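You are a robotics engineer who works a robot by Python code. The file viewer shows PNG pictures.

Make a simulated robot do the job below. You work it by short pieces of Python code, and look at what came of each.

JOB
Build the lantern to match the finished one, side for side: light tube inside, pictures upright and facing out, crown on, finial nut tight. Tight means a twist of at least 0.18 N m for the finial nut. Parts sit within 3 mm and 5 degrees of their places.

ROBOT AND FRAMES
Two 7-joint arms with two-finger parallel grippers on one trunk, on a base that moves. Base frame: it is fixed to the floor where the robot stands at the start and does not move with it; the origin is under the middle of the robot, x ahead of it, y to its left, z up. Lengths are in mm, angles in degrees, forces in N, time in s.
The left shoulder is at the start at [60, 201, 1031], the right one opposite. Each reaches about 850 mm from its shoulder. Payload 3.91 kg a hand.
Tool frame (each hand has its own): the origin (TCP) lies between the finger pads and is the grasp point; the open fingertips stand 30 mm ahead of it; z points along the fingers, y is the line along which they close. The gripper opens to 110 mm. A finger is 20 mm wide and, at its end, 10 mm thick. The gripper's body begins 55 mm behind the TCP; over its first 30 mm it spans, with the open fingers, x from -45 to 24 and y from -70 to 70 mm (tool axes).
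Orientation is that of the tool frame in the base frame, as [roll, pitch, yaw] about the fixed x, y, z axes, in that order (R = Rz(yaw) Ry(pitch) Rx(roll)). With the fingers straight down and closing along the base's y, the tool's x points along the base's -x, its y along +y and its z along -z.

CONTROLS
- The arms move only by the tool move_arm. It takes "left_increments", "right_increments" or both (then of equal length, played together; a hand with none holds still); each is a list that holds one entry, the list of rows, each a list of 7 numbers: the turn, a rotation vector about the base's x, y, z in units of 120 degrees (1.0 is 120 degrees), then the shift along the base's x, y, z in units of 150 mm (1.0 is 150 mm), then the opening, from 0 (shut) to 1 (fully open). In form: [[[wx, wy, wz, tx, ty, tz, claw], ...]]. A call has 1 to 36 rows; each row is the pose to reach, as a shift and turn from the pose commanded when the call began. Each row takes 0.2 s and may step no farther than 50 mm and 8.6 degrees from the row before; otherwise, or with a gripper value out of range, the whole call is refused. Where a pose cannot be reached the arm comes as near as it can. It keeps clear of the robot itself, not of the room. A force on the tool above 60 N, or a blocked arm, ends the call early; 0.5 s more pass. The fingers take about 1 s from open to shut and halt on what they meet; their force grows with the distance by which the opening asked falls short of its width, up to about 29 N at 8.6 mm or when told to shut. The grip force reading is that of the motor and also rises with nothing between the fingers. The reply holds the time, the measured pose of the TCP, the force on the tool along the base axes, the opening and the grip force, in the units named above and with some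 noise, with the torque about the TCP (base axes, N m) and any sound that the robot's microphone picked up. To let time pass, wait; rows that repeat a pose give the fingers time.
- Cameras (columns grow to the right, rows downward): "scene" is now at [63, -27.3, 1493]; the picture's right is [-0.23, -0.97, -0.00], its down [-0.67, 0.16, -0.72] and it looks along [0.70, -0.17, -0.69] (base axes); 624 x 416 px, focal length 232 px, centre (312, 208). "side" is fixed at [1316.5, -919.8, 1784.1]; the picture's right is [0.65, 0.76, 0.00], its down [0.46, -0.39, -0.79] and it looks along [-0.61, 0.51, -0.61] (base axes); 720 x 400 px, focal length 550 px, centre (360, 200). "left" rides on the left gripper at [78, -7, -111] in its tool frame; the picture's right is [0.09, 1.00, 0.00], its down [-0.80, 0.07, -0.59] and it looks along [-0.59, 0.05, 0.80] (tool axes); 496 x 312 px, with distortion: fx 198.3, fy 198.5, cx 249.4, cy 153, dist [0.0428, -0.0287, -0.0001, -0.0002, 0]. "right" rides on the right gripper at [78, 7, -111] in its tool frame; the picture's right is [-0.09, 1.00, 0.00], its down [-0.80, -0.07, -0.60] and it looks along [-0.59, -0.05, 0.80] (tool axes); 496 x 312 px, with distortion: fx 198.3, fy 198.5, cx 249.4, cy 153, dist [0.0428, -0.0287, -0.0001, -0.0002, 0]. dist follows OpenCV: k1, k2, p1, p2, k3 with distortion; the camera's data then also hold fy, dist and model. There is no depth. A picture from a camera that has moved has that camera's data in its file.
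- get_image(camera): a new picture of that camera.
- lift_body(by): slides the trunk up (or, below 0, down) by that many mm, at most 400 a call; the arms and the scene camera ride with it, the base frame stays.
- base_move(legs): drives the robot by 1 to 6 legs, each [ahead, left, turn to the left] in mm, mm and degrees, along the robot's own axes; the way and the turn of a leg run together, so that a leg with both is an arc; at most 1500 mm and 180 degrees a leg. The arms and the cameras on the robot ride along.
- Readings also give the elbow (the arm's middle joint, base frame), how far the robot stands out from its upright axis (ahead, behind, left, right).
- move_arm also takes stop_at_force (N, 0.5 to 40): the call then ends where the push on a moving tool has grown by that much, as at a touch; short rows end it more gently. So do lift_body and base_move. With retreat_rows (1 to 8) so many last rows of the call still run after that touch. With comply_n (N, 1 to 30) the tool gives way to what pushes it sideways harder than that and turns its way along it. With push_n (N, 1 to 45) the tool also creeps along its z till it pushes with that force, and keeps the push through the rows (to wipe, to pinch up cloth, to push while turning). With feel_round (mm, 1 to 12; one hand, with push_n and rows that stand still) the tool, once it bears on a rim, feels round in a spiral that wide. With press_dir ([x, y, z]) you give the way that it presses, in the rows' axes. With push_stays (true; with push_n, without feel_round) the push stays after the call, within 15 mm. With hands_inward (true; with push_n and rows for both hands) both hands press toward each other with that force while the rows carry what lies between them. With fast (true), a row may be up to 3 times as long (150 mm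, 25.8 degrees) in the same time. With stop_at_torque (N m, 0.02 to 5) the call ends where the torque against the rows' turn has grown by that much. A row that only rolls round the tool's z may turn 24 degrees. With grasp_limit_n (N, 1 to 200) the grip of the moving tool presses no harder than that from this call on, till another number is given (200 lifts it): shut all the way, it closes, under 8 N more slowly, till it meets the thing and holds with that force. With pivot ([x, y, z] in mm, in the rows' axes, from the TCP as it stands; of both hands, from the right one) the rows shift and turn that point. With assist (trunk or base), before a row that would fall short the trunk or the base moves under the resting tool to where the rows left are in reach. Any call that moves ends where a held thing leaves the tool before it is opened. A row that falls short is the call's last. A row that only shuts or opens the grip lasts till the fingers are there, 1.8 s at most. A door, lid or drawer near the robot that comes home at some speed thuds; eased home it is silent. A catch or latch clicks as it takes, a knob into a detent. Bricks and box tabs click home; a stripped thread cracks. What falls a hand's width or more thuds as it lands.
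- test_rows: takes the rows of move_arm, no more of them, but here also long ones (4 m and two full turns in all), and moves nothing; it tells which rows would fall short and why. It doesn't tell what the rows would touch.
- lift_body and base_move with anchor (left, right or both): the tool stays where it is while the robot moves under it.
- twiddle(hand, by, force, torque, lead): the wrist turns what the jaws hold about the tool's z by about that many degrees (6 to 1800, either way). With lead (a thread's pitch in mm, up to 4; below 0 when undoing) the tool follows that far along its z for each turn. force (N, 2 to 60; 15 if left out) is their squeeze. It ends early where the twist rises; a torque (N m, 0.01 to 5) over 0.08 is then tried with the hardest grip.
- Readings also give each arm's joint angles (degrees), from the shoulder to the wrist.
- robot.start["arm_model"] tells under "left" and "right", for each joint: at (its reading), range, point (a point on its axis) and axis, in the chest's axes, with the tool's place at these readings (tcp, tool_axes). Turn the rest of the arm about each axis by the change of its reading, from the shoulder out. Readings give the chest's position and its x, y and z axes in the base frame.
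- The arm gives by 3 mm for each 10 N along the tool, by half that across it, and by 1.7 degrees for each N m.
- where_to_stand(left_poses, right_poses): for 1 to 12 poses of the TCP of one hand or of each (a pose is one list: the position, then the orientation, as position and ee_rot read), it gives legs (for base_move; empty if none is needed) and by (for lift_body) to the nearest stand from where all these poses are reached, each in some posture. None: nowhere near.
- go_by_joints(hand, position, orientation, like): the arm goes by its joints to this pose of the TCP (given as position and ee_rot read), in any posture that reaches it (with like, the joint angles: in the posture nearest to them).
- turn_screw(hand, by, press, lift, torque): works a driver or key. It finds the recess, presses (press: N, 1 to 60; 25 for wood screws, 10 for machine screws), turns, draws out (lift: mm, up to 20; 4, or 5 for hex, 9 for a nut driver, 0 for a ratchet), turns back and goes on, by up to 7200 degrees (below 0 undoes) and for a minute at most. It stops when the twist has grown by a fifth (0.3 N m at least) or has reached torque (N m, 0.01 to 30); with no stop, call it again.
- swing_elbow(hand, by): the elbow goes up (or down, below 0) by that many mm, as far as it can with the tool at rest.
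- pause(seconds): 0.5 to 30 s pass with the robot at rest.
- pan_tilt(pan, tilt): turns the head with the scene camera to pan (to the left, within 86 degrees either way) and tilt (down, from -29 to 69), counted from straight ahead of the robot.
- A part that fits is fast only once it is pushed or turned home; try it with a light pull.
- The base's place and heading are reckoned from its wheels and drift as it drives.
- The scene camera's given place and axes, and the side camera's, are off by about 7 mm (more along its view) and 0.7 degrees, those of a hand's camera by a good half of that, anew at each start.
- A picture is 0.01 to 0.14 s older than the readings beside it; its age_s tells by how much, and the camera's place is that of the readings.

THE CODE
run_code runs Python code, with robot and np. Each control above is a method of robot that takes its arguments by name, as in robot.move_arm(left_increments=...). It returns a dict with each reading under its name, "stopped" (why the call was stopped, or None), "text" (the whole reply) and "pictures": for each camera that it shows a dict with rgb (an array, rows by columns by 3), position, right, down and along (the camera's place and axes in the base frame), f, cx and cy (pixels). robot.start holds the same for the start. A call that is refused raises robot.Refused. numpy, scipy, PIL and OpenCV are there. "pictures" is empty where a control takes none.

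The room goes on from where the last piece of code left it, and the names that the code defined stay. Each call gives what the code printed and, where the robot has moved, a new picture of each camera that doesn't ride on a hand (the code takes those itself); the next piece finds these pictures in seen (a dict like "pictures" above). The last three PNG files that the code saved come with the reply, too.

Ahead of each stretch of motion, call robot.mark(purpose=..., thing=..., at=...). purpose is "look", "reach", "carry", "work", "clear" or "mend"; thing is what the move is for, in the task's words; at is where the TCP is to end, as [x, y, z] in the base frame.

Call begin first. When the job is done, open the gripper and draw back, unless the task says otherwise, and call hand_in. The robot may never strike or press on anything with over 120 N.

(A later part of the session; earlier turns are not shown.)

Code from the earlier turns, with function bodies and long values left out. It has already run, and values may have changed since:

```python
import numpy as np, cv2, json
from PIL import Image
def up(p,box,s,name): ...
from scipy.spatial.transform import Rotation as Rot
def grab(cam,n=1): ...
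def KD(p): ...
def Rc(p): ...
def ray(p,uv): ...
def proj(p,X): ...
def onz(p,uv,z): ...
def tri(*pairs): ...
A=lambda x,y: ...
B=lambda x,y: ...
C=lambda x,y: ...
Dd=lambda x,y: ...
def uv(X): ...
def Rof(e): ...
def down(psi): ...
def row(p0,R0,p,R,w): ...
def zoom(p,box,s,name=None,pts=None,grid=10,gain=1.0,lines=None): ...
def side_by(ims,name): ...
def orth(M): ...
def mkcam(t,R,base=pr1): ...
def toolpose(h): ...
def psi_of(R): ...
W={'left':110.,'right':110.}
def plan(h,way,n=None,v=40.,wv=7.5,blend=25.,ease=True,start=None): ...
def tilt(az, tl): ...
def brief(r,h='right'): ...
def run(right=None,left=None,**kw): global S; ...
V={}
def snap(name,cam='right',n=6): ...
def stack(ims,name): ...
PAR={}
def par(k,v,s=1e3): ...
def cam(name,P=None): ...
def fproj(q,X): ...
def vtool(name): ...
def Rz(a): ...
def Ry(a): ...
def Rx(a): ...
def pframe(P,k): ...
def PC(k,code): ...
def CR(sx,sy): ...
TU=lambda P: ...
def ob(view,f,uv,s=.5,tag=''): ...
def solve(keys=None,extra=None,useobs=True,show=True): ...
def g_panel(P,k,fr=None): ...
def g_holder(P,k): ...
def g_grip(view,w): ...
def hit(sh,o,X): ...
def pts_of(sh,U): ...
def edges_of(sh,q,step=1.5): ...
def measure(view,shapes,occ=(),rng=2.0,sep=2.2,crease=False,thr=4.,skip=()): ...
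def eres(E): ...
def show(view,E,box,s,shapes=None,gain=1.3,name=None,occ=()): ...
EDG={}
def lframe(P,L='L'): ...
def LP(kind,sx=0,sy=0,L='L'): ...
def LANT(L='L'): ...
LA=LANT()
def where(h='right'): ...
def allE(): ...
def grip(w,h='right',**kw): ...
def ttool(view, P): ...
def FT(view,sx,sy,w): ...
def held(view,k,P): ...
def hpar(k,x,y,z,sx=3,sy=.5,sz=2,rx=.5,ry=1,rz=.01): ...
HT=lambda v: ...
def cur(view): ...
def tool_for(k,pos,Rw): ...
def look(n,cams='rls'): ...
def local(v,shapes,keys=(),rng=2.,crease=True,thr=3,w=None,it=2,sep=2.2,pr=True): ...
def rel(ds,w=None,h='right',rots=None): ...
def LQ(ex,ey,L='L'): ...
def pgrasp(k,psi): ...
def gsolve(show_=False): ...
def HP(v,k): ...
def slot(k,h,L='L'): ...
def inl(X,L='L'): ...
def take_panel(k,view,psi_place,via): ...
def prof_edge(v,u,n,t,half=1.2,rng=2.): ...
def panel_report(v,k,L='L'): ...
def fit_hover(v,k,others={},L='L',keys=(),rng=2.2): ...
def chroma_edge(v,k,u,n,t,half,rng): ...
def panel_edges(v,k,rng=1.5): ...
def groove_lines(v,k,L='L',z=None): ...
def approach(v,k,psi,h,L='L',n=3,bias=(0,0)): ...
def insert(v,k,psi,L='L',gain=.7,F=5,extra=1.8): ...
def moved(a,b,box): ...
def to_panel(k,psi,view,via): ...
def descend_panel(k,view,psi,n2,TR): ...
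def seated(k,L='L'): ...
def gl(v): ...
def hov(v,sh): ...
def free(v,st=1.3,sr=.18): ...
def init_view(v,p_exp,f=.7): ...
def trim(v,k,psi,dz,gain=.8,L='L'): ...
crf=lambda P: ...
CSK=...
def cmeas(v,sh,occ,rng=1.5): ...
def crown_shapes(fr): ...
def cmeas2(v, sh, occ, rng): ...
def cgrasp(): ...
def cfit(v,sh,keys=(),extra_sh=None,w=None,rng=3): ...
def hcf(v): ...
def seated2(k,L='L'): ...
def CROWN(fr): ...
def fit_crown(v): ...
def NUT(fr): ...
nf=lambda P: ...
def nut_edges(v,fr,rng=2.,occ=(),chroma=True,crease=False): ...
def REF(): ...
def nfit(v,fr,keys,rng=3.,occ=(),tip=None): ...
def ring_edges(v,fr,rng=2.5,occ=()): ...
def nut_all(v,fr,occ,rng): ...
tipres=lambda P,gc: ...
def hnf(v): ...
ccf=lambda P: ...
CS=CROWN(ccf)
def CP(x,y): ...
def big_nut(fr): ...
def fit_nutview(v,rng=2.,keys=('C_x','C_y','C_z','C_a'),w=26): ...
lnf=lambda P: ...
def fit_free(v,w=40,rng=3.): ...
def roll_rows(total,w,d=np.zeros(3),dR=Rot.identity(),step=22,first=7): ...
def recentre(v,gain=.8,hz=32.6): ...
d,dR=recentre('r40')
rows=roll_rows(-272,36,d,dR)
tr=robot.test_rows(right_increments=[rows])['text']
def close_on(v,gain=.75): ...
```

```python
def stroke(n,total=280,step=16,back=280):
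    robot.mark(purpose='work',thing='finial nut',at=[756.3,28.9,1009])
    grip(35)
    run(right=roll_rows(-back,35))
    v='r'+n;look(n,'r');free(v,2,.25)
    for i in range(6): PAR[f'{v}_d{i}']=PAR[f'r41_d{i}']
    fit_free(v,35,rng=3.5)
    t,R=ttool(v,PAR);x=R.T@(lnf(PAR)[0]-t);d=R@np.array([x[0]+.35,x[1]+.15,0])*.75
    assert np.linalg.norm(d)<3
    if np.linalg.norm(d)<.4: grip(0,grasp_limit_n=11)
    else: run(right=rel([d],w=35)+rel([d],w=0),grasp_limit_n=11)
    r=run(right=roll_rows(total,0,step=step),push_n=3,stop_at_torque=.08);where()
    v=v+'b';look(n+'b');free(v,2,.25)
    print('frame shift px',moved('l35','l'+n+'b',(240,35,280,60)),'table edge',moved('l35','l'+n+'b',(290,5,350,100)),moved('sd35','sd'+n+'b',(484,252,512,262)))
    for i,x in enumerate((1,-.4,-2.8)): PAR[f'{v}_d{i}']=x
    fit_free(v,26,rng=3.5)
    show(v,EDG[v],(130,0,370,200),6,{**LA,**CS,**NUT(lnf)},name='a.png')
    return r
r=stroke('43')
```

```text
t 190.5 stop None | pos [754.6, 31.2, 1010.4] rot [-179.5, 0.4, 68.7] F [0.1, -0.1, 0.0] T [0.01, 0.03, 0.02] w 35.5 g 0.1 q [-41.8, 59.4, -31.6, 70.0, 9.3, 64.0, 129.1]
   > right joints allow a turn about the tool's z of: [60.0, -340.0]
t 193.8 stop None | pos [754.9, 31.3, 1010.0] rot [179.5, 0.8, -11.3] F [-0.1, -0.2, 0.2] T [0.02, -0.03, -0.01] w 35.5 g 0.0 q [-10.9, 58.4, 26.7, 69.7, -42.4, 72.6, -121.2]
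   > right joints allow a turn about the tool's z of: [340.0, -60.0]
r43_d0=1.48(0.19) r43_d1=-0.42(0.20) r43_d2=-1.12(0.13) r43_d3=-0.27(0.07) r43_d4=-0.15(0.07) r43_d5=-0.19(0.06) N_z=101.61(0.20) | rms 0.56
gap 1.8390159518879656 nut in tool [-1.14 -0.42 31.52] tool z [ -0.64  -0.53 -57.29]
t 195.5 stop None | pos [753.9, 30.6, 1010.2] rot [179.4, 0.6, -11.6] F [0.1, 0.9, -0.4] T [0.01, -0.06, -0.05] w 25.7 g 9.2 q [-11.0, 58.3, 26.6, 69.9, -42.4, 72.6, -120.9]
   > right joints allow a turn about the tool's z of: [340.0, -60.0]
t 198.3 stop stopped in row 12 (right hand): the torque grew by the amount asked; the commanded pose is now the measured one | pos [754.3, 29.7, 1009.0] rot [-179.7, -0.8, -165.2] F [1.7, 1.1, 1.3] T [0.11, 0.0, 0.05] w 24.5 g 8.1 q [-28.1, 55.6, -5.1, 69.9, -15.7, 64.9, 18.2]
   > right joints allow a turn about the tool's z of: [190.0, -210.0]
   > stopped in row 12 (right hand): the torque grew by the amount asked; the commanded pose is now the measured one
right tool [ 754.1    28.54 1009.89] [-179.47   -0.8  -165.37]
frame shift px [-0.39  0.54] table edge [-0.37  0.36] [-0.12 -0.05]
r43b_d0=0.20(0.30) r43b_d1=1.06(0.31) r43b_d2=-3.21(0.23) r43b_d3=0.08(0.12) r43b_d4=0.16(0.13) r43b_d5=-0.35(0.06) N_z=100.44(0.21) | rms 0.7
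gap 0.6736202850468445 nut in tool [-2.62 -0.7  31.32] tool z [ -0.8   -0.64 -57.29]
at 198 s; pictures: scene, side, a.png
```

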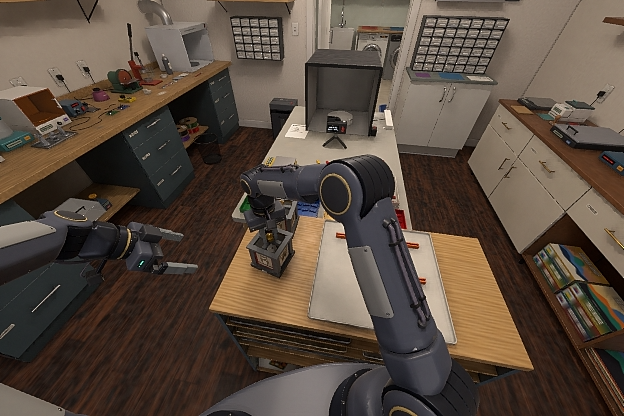

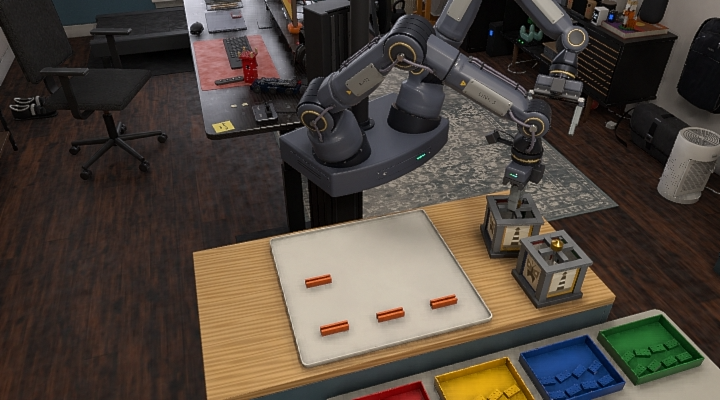

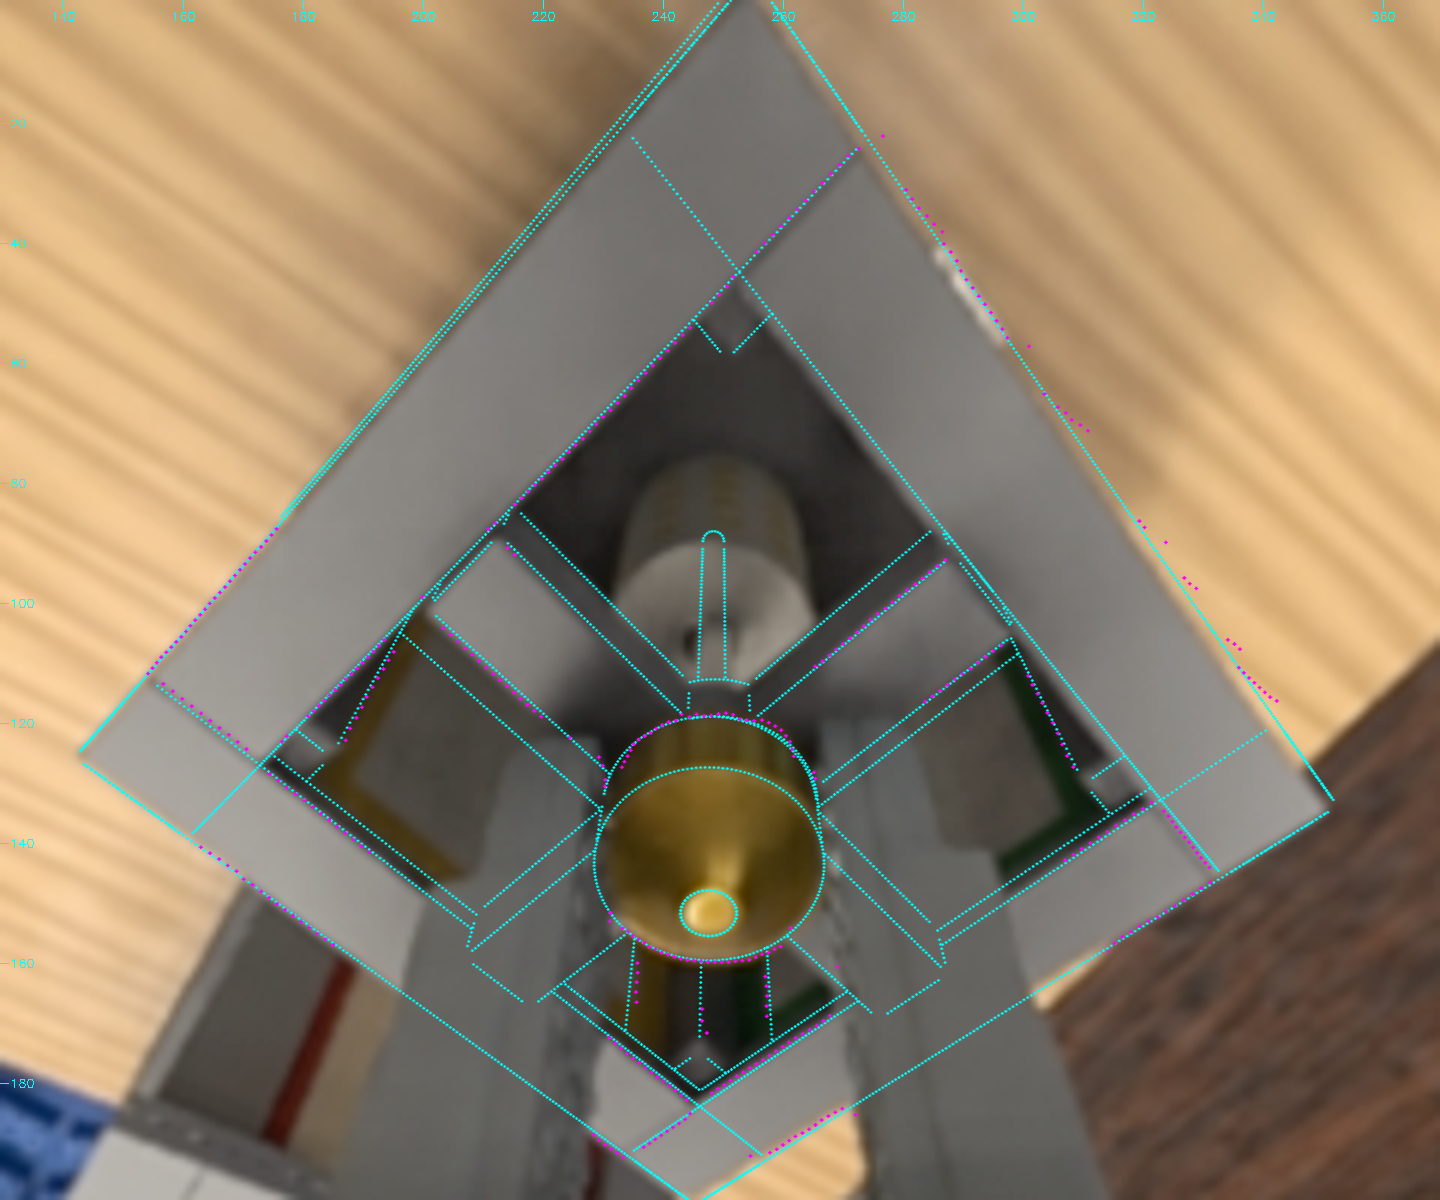

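```python
robot.mark(purpose='work',thing='finial nut',at=[755,28.9,1009])
grip(0,grasp_limit_n=200)
t,R=ttool('r43b',PAR);piv=R@np.array([-2.,0,32.]);print(piv)
angs=np.arange(1,21)*3.
rows=[[0,0,-a/120,0,0,0,0] for a in angs]
r=run(right=rows,stop_at_torque=.15,pivot=list(piv));where()
look('44');free('r44',2,.25)
print('frame shift px',moved('l35','l44',(240,35,280,60)),'table edge',moved('l35','l44',(290,5,350,100)),moved('sd35','sd44',(484,252,512,262)))
side_by([zoom(V['sd44'],(474,170,550,265),8,gain=1.3),zoom(V['l44'],(190,35,290,155),6,gain=1.5)],'b.png')
zoom(V['r44'],(130,0,370,200),5,'a.png',gain=1.3,grid=20);
```

```text
t 198.8 stop None | pos [754.4, 29.7, 1009.1] rot [-179.6, -1.1, -165.0] F [0.8, 0.2, 0.0] T [0.06, -0.03, -0.05] w 23.9 g 29.0 q [-28.0, 55.7, -5.1, 69.8, -15.7, 65.1, 17.9]
   > right joints allow a turn about the tool's z of: [190.0, -210.0]
[  1.49   0.14 -32.03]
t 204.4 stop stopped in row 14 (right hand): the torque grew by the amount asked; the commanded pose is now the measured one | pos [754.3, 30.5, 1009.9] rot [-179.6, -1.0, 158.2] F [-0.3, -0.4, 0.2] T [-0.07, 0.04, -0.02] w 23.8 g 28.2 q [-32.1, 56.1, -12.9, 69.9, -7.9, 64.1, 49.9]
   > right joints allow a turn about the tool's z of: [150.0, -250.0]
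   > stopped in row 14 (right hand): the torque grew by the amount asked; the commanded pose is now the measured one
right tool [ 753.84   29.45 1010.15] [-179.51   -0.98  158.23]
frame shift px [-0.48  0.48] table edge [-0.47  0.3 ] [-0.13 -0.03]
at 204 s; pictures: scene, side, b.png, a.png
```

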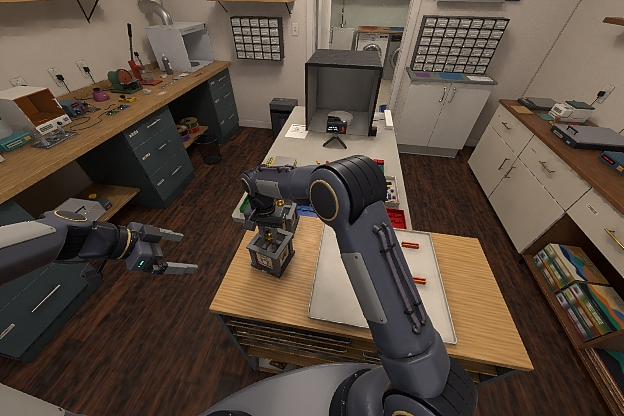

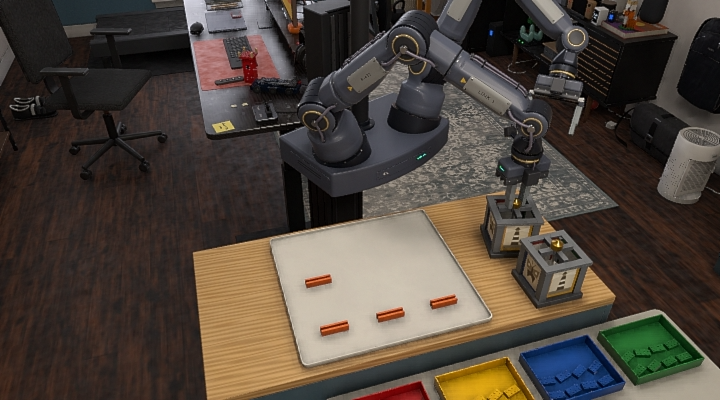

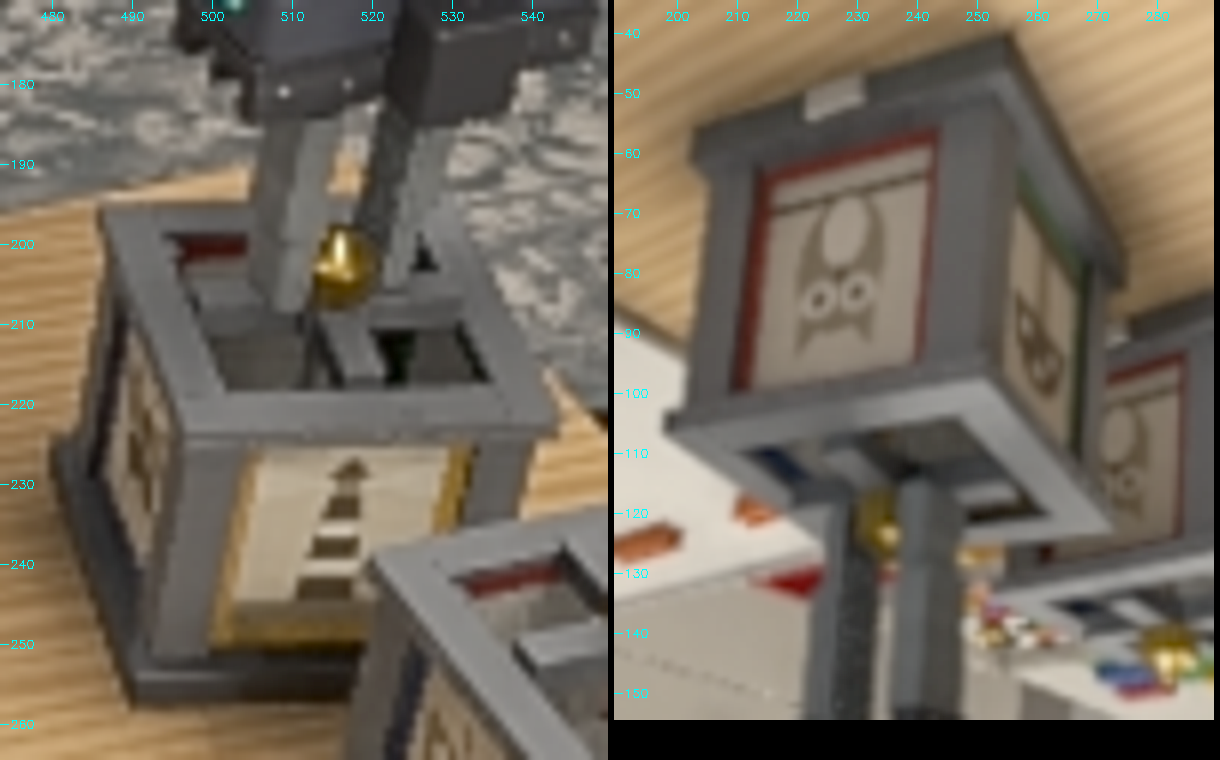

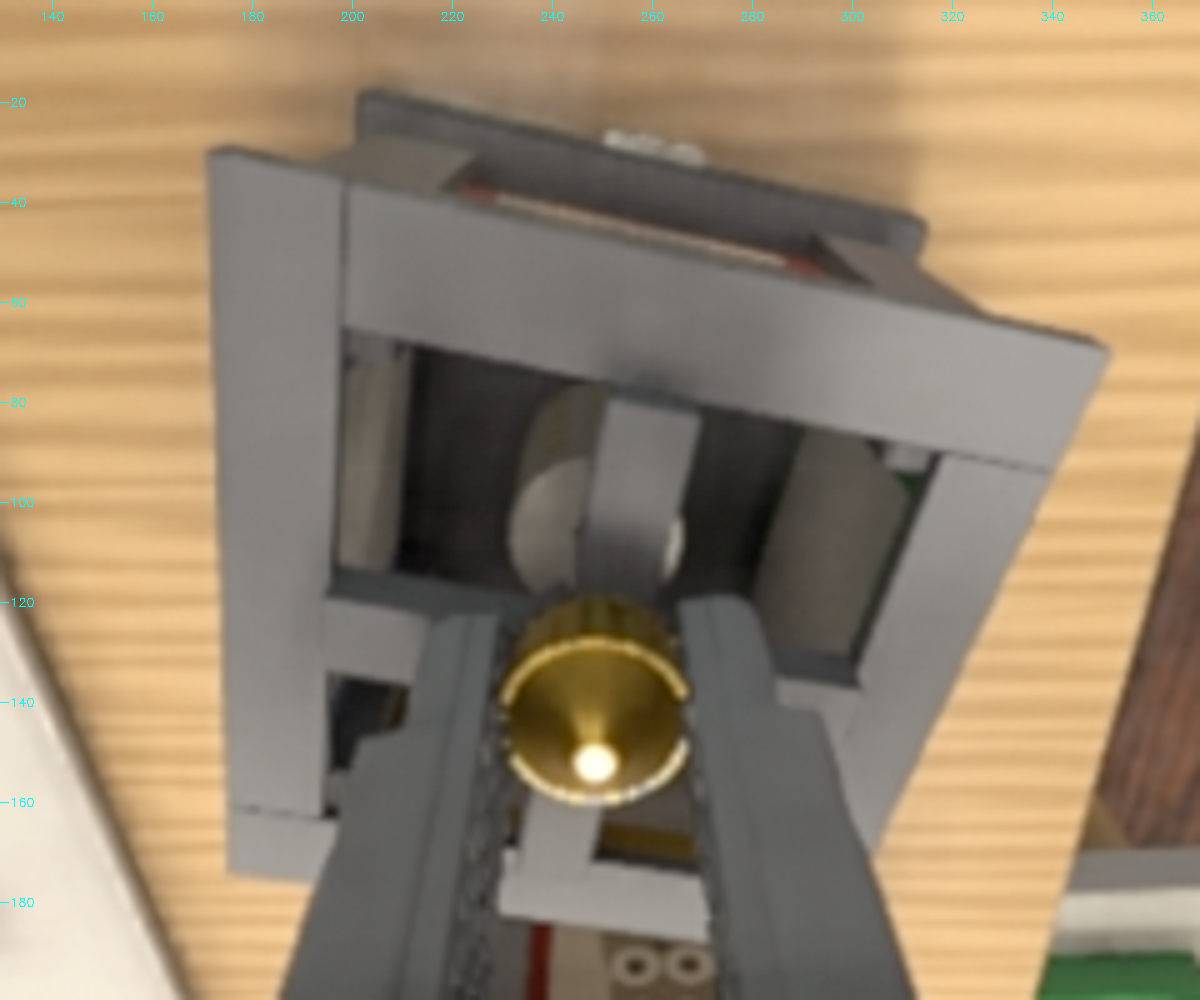

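```python
for i in range(6): PAR[f'r44_d{i}']=PAR[f'r43b_d{i}']
fit_free('r44',26,rng=3.5)
t,R=ttool('r44',PAR);piv=lnf(PAR)[0]-t;print(piv,'fingertip over crown',t[2]-30-ccf(PAR)[0][2]-PAR['cr_H'])
psi0=psi_of(toolpose('right')[1])
angs=np.arange(1,25)*2.5
rows=[[0,0,-a/120,0,0,0,0] for a in angs]
r=run(right=rows,stop_at_torque=.26,pivot=list(piv));where()
print('turned',psi0-psi_of(toolpose('right')[1]))
look('45');free('r45',2,.25)
print('frame shift px',moved('l35','l45',(240,35,280,60)),'table edge',moved('l35','l45',(290,5,350,100)),moved('sd35','sd45',(484,252,512,262)))
side_by([zoom(V['sd45'],(474,170,550,265),8,gain=1.3),zoom(V['l45'],(190,35,290,155),6,gain=1.5)],'b.png')
zoom(V['r45'],(130,0,370,200),5,'a.png',gain=1.3,grid=20);
```

```text
r44_d0=-0.83(0.19) r44_d1=2.99(0.21) r44_d2=-3.78(0.11) r44_d3=-0.37(0.07) r44_d4=-0.31(0.06) r44_d5=-0.42(0.06) N_z=100.12(0.21) | rms 0.64
gap 0.34697986607653064 nut in tool [-3.96 -0.63 32.12] tool z [ -0.79  -0.45 -57.29]
[  2.99  -2.33 -32.15] fingertip over crown 2.4964880540198706
t 207.3 stop stopped in row 9 (right hand): the torque grew by the amount asked; the commanded pose is now the measured one | pos [754.4, 30.9, 1009.9] rot [-179.8, -1.1, 142.1] F [0.0, -0.6, 0.9] T [0.02, -0.07, -0.18] w 23.8 g 28.5 q [-33.9, 56.4, -16.4, 70.0, -4.3, 63.6, 63.9]
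   > right joints allow a turn about the tool's z of: [140.0, -260.0]
   > stopped in row 9 (right hand): the torque grew by the amount asked; the commanded pose is now the measured one
right tool [ 754.94   30.22 1009.67] [-179.65   -1.03  142.12]
turned 16.109697978495575
frame shift px [-0.41  0.43] table edge [-0.5   0.31] [-0.14 -0.1 ]
at 207 s; pictures: scene, side, b.png, a.png
```

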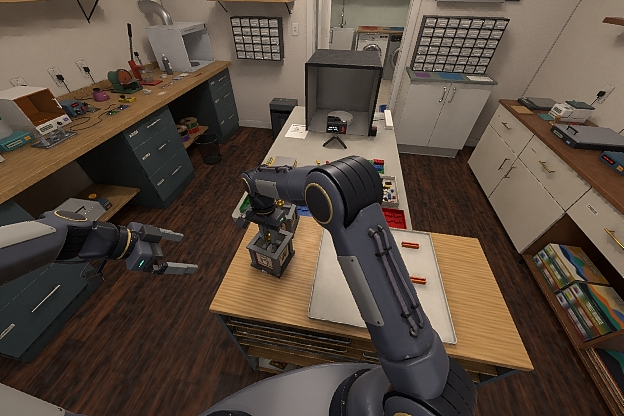

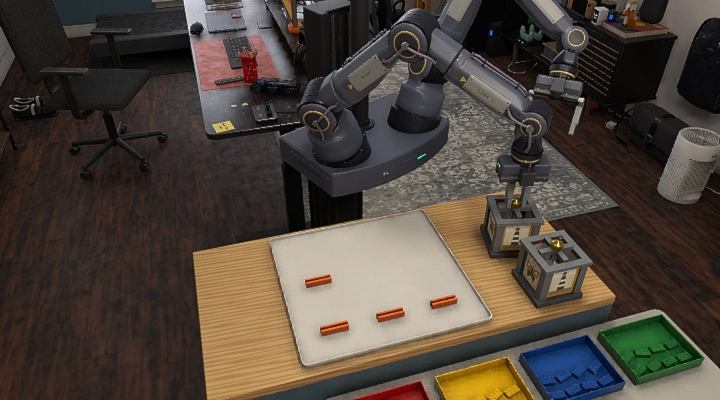

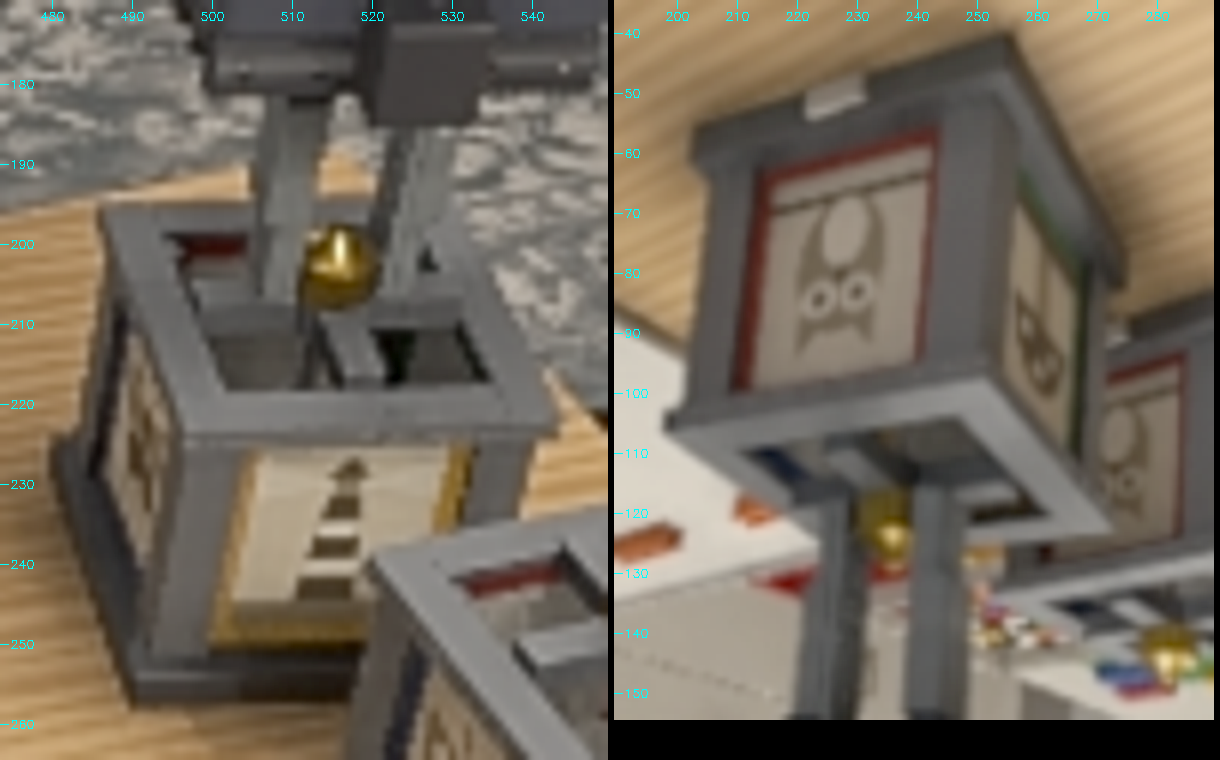

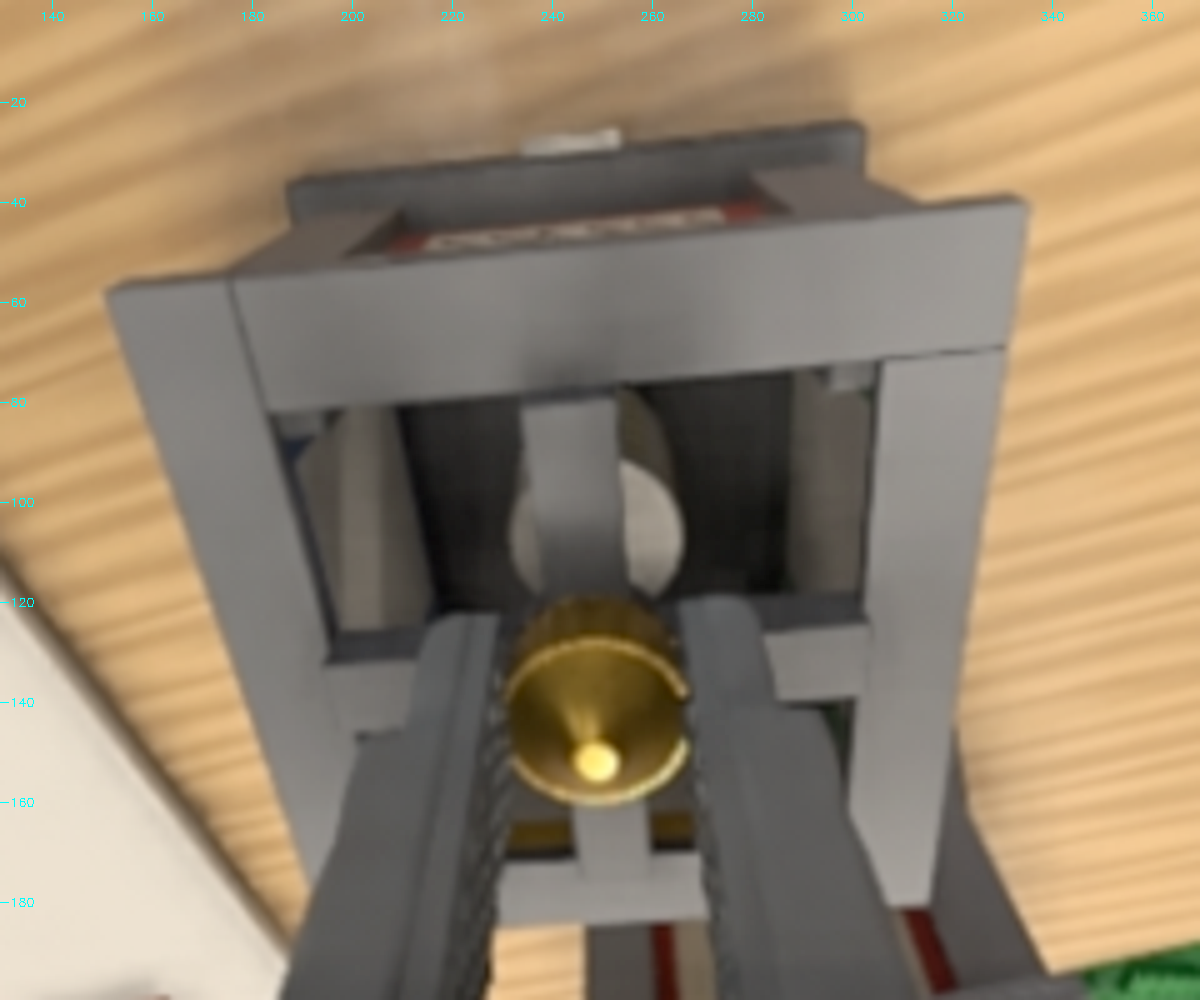

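```python
psi0=psi_of(toolpose('right')[1])
rows=[[0,0,-a/120,0,0,0,0] for a in (1,2,3,3,3,3)]
r=run(right=rows,pivot=list(piv));where()
print('turned',psi0-psi_of(toolpose('right')[1]))
look('46')
side_by([zoom(V[v],(220,112,280,168),11,gain=1.4) for v in ('r45','r46')],'a.png')
```

```text
t 208.5 stop None | pos [754.5, 30.9, 1009.9] rot [-179.7, -1.0, 139.7] F [0.6, -0.6, 0.1] T [0.05, -0.04, 0.18] w 23.8 g 27.8 q [-34.1, 56.4, -16.9, 70.1, -3.8, 63.5, 65.9]
   > right joints allow a turn about the tool's z of: [140.0, -270.0]
right tool [ 754.22   30.95 1010.43] [-179.73   -1.05  139.76]
turned 2.359132153490691
at 209 s; pictures: scene, side, a.png
```

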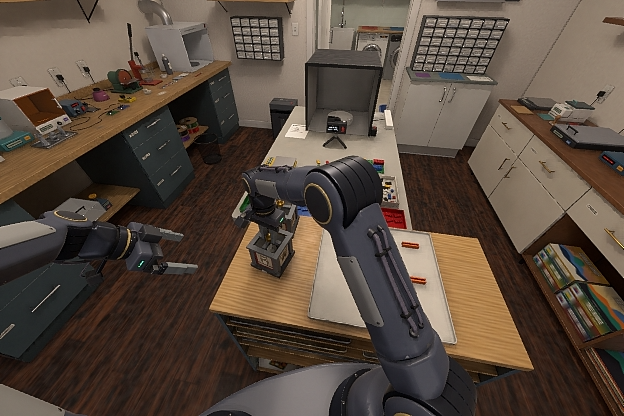

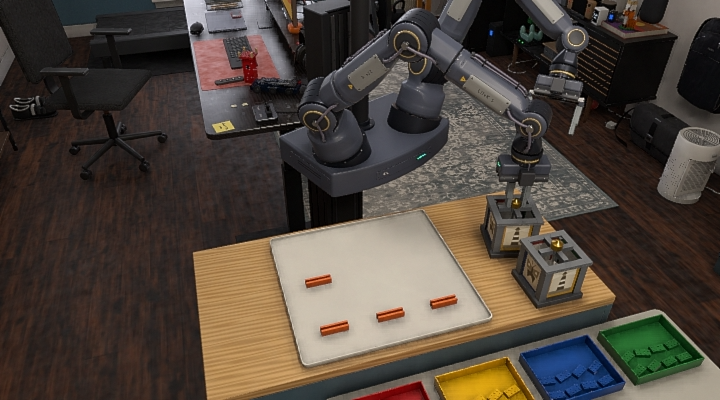

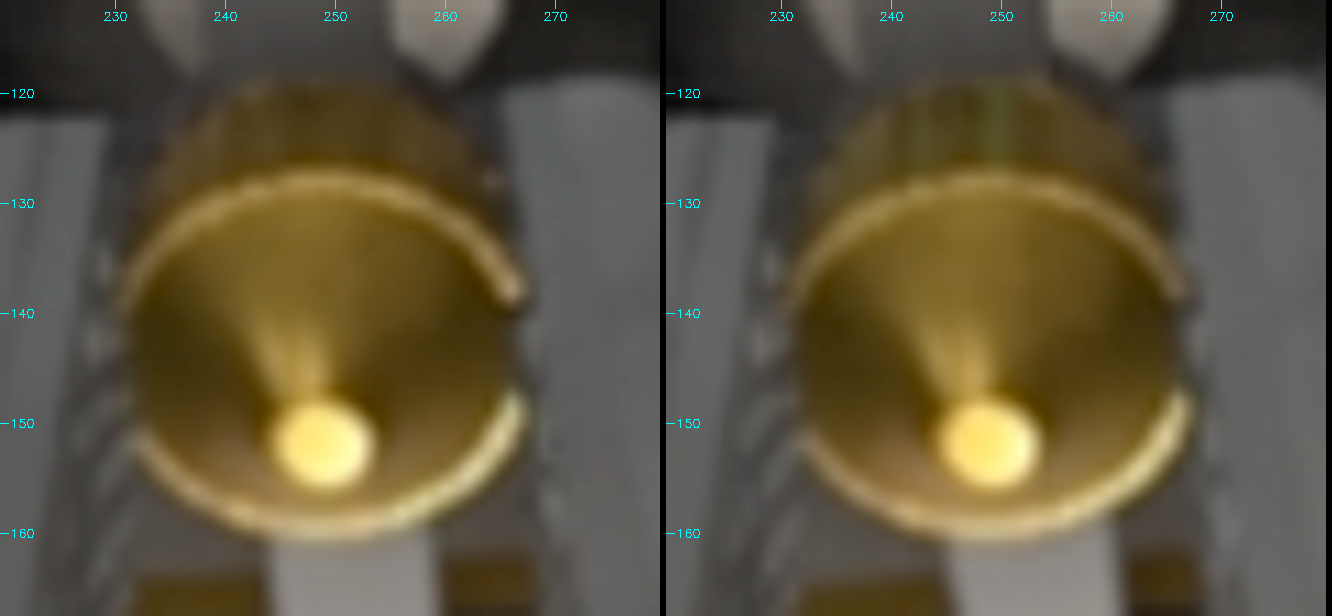

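```python
psi0=psi_of(toolpose('right')[1])
rows=[[0,0,-a/120,0,0,0,0] for a in (1.5,3,4.5,6,7,7,7,7)]
r=run(right=rows,pivot=list(piv));where()
print('turned',psi0-psi_of(toolpose('right')[1]))
look('47')
print('frame shift px',moved('l35','l47',(240,35,280,60)),'table edge',moved('l35','l47',(290,5,350,100)),moved('sd35','sd47',(484,252,512,262)))
side_by([zoom(V[v],(220,112,280,168),11,gain=1.4) for v in ('r46','r47')],'a.png')
```

```text
t 210.2 stop None | pos [754.6, 31.0, 1009.9] rot [-179.8, -1.1, 132.7] F [-2.4, -2.8, -0.2] T [0.03, -0.09, 0.2] w 23.8 g 27.9 q [-34.9, 56.7, -18.4, 69.9, -2.3, 63.4, 71.9]
   > right joints allow a turn about the tool's z of: [130.0, -270.0]
right tool [ 755.11   31.16 1009.44] [-179.68   -1.05  132.76]
turned 6.994881388073679
frame shift px [-0.24  0.25] table edge [-0.28  0.23] [-0.14 -0.08]
at 210 s; pictures: scene, side, a.png
```

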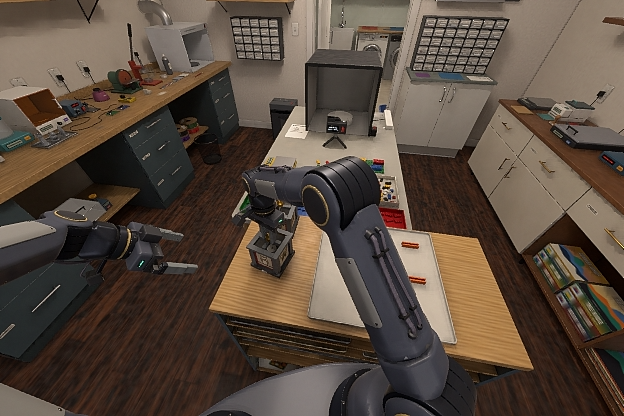

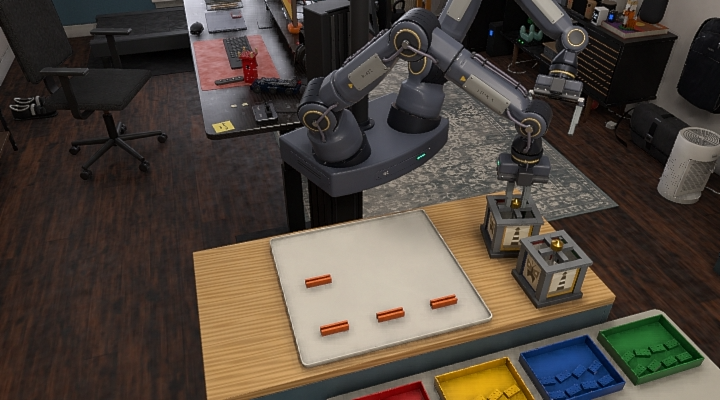

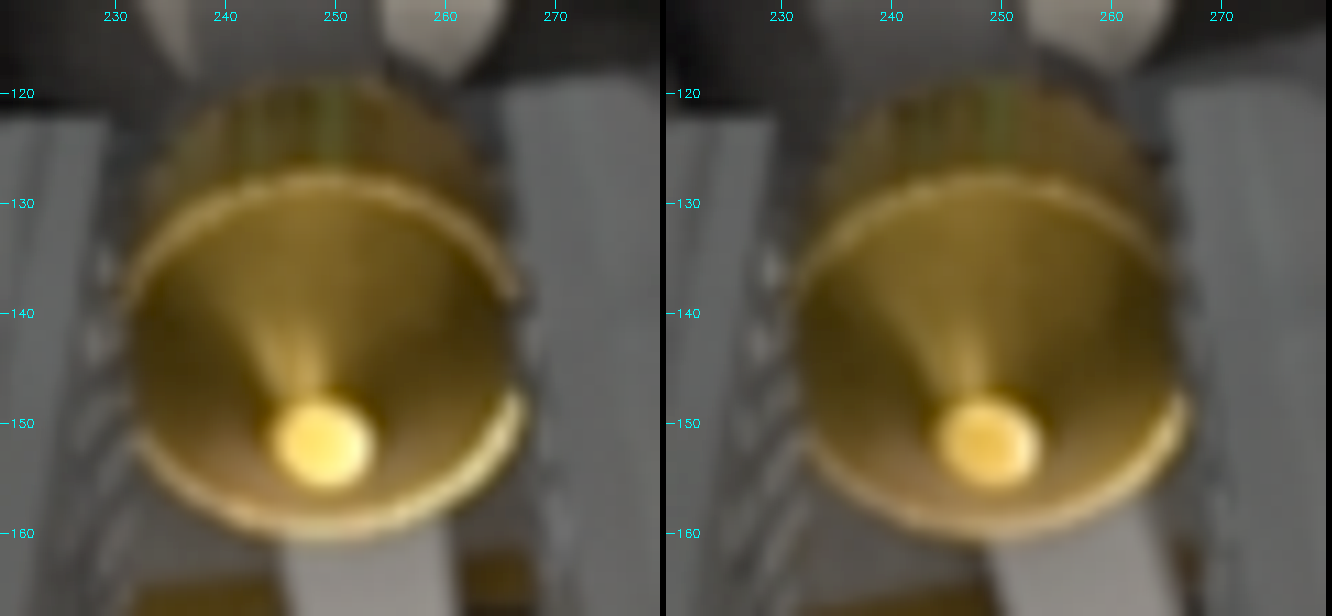

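```python
psi0=psi_of(toolpose('right')[1])
piv=Rz(-9.5)@piv
rows=[[0,0,-a/120,-.3/150,-.35/150,0,0] for a in (2,4.5,7,9.5,12,14.5,16,16,16,16)]
r=run(right=rows,pivot=list(piv));where()
F=np.array(r['right_contact_force']);pv=Rz(-16)@piv
print('turned',psi0-psi_of(toolpose('right')[1]),'twist about nut',r['right_ft_torque'][2]-np.cross(pv/1000,F)[2])
look('48')
print('frame shift px',moved('l35','l48',(240,35,280,60)),'table edge',moved('l35','l48',(290,5,350,100)),moved('sd35','sd48',(484,252,512,262)))
side_by([zoom(V[v],(220,112,280,168),11,gain=1.4) for v in ('r47','r48')],'a.png')
```

```text
t 212.3 stop None | pos [754.3, 31.7, 1010.3] rot [-179.8, -1.1, 116.9] F [-3.9, -1.3, 0.7] T [0.03, -0.08, 0.29] w 23.8 g 27.6 q [-36.8, 57.2, -22.0, 70.2, 1.2, 63.0, 85.7]
   > right joints allow a turn about the tool's z of: [110.0, -290.0]
right tool [ 755.47   31.73 1009.63] [-179.76   -1.12  116.82]
turned 15.9422636596031 twist about nut 0.3054170183064024
frame shift px [0.04 0.33] table edge [-0.41  0.29] [-0.16 -0.26]
at 212 s; pictures: scene, side, a.png
```

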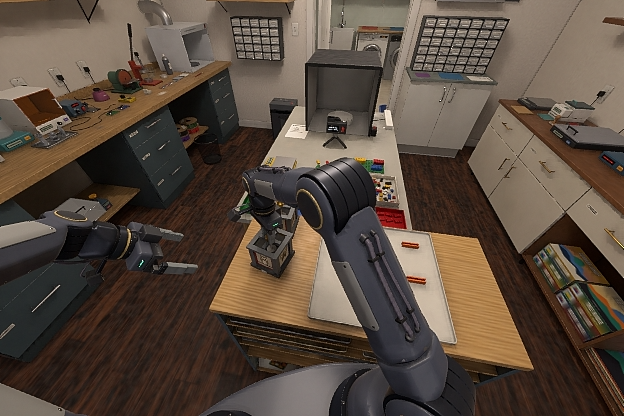

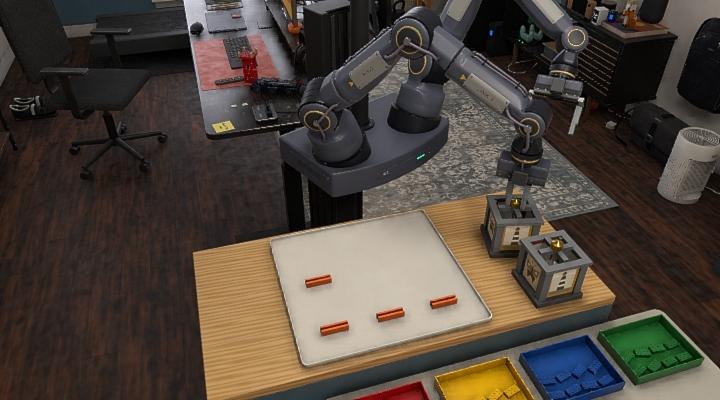

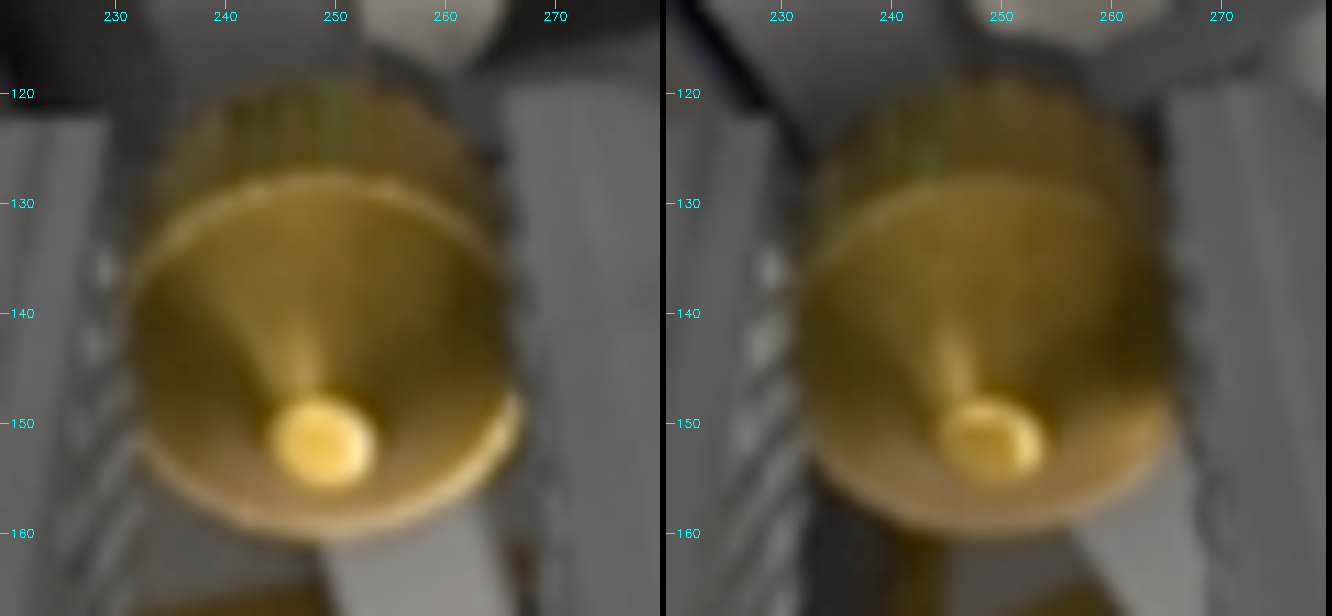

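```python
p,R=toolpose('right')
robot.mark(purpose='clear',thing='finial nut',at=[665,10,1130])
grip(42)
rows=plan('right',[(p+[0,0,45],R,42),(p+[-10,0,80],down(125),60),(np.array([665,10,1130]),down(158),80)],blend=14)
tr=robot.test_rows(right_increments=[rows])['text'];print(len(rows),tr)
if 'every row' in tr: run(right=rows);where()
look('49');snap('sc49','scene');free('r49',2,.25)
zoom(V['r49'],(170,20,380,200),7,'a.png',gain=1.3,grid=0)
Image.fromarray(zoom(V['l49'],(190,35,320,160),8,gain=1.5,grid=0)[::-1,::-1]).save('b.png')
zoom(V['sd49'],(472,185,602,315),8,'c.png',gain=1.3,grid=0);
```

```text
t 213.1 stop None | pos [754.9, 32.8, 1010.2] rot [-179.7, -1.1, 116.3] F [-0.2, -0.5, 0.3] T [0.01, 0.01, 0.0] w 41.6 g 0.0 q [-36.8, 57.3, -22.1, 70.0, 1.3, 63.1, 86.1]
   > right joints allow a turn about the tool's z of: [110.0, -290.0]
9 every row is in reach
t 215.4 stop None | pos [663.9, 10.0, 1130.6] rot [180.0, 0.2, 157.9] F [0.5, -0.6, 0.4] T [-0.01, 0.03, -0.03] w 80.3 g 0.1 q [-42.5, 34.5, -15.1, 84.8, -9.4, 71.6, 55.0]
   > right joints allow a turn about the tool's z of: [170.0, -250.0]
right tool [ 663.71    9.2  1130.17] [179.97   0.05 157.95]
at 215 s; pictures: scene, side, a.png, b.png, c.png
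```

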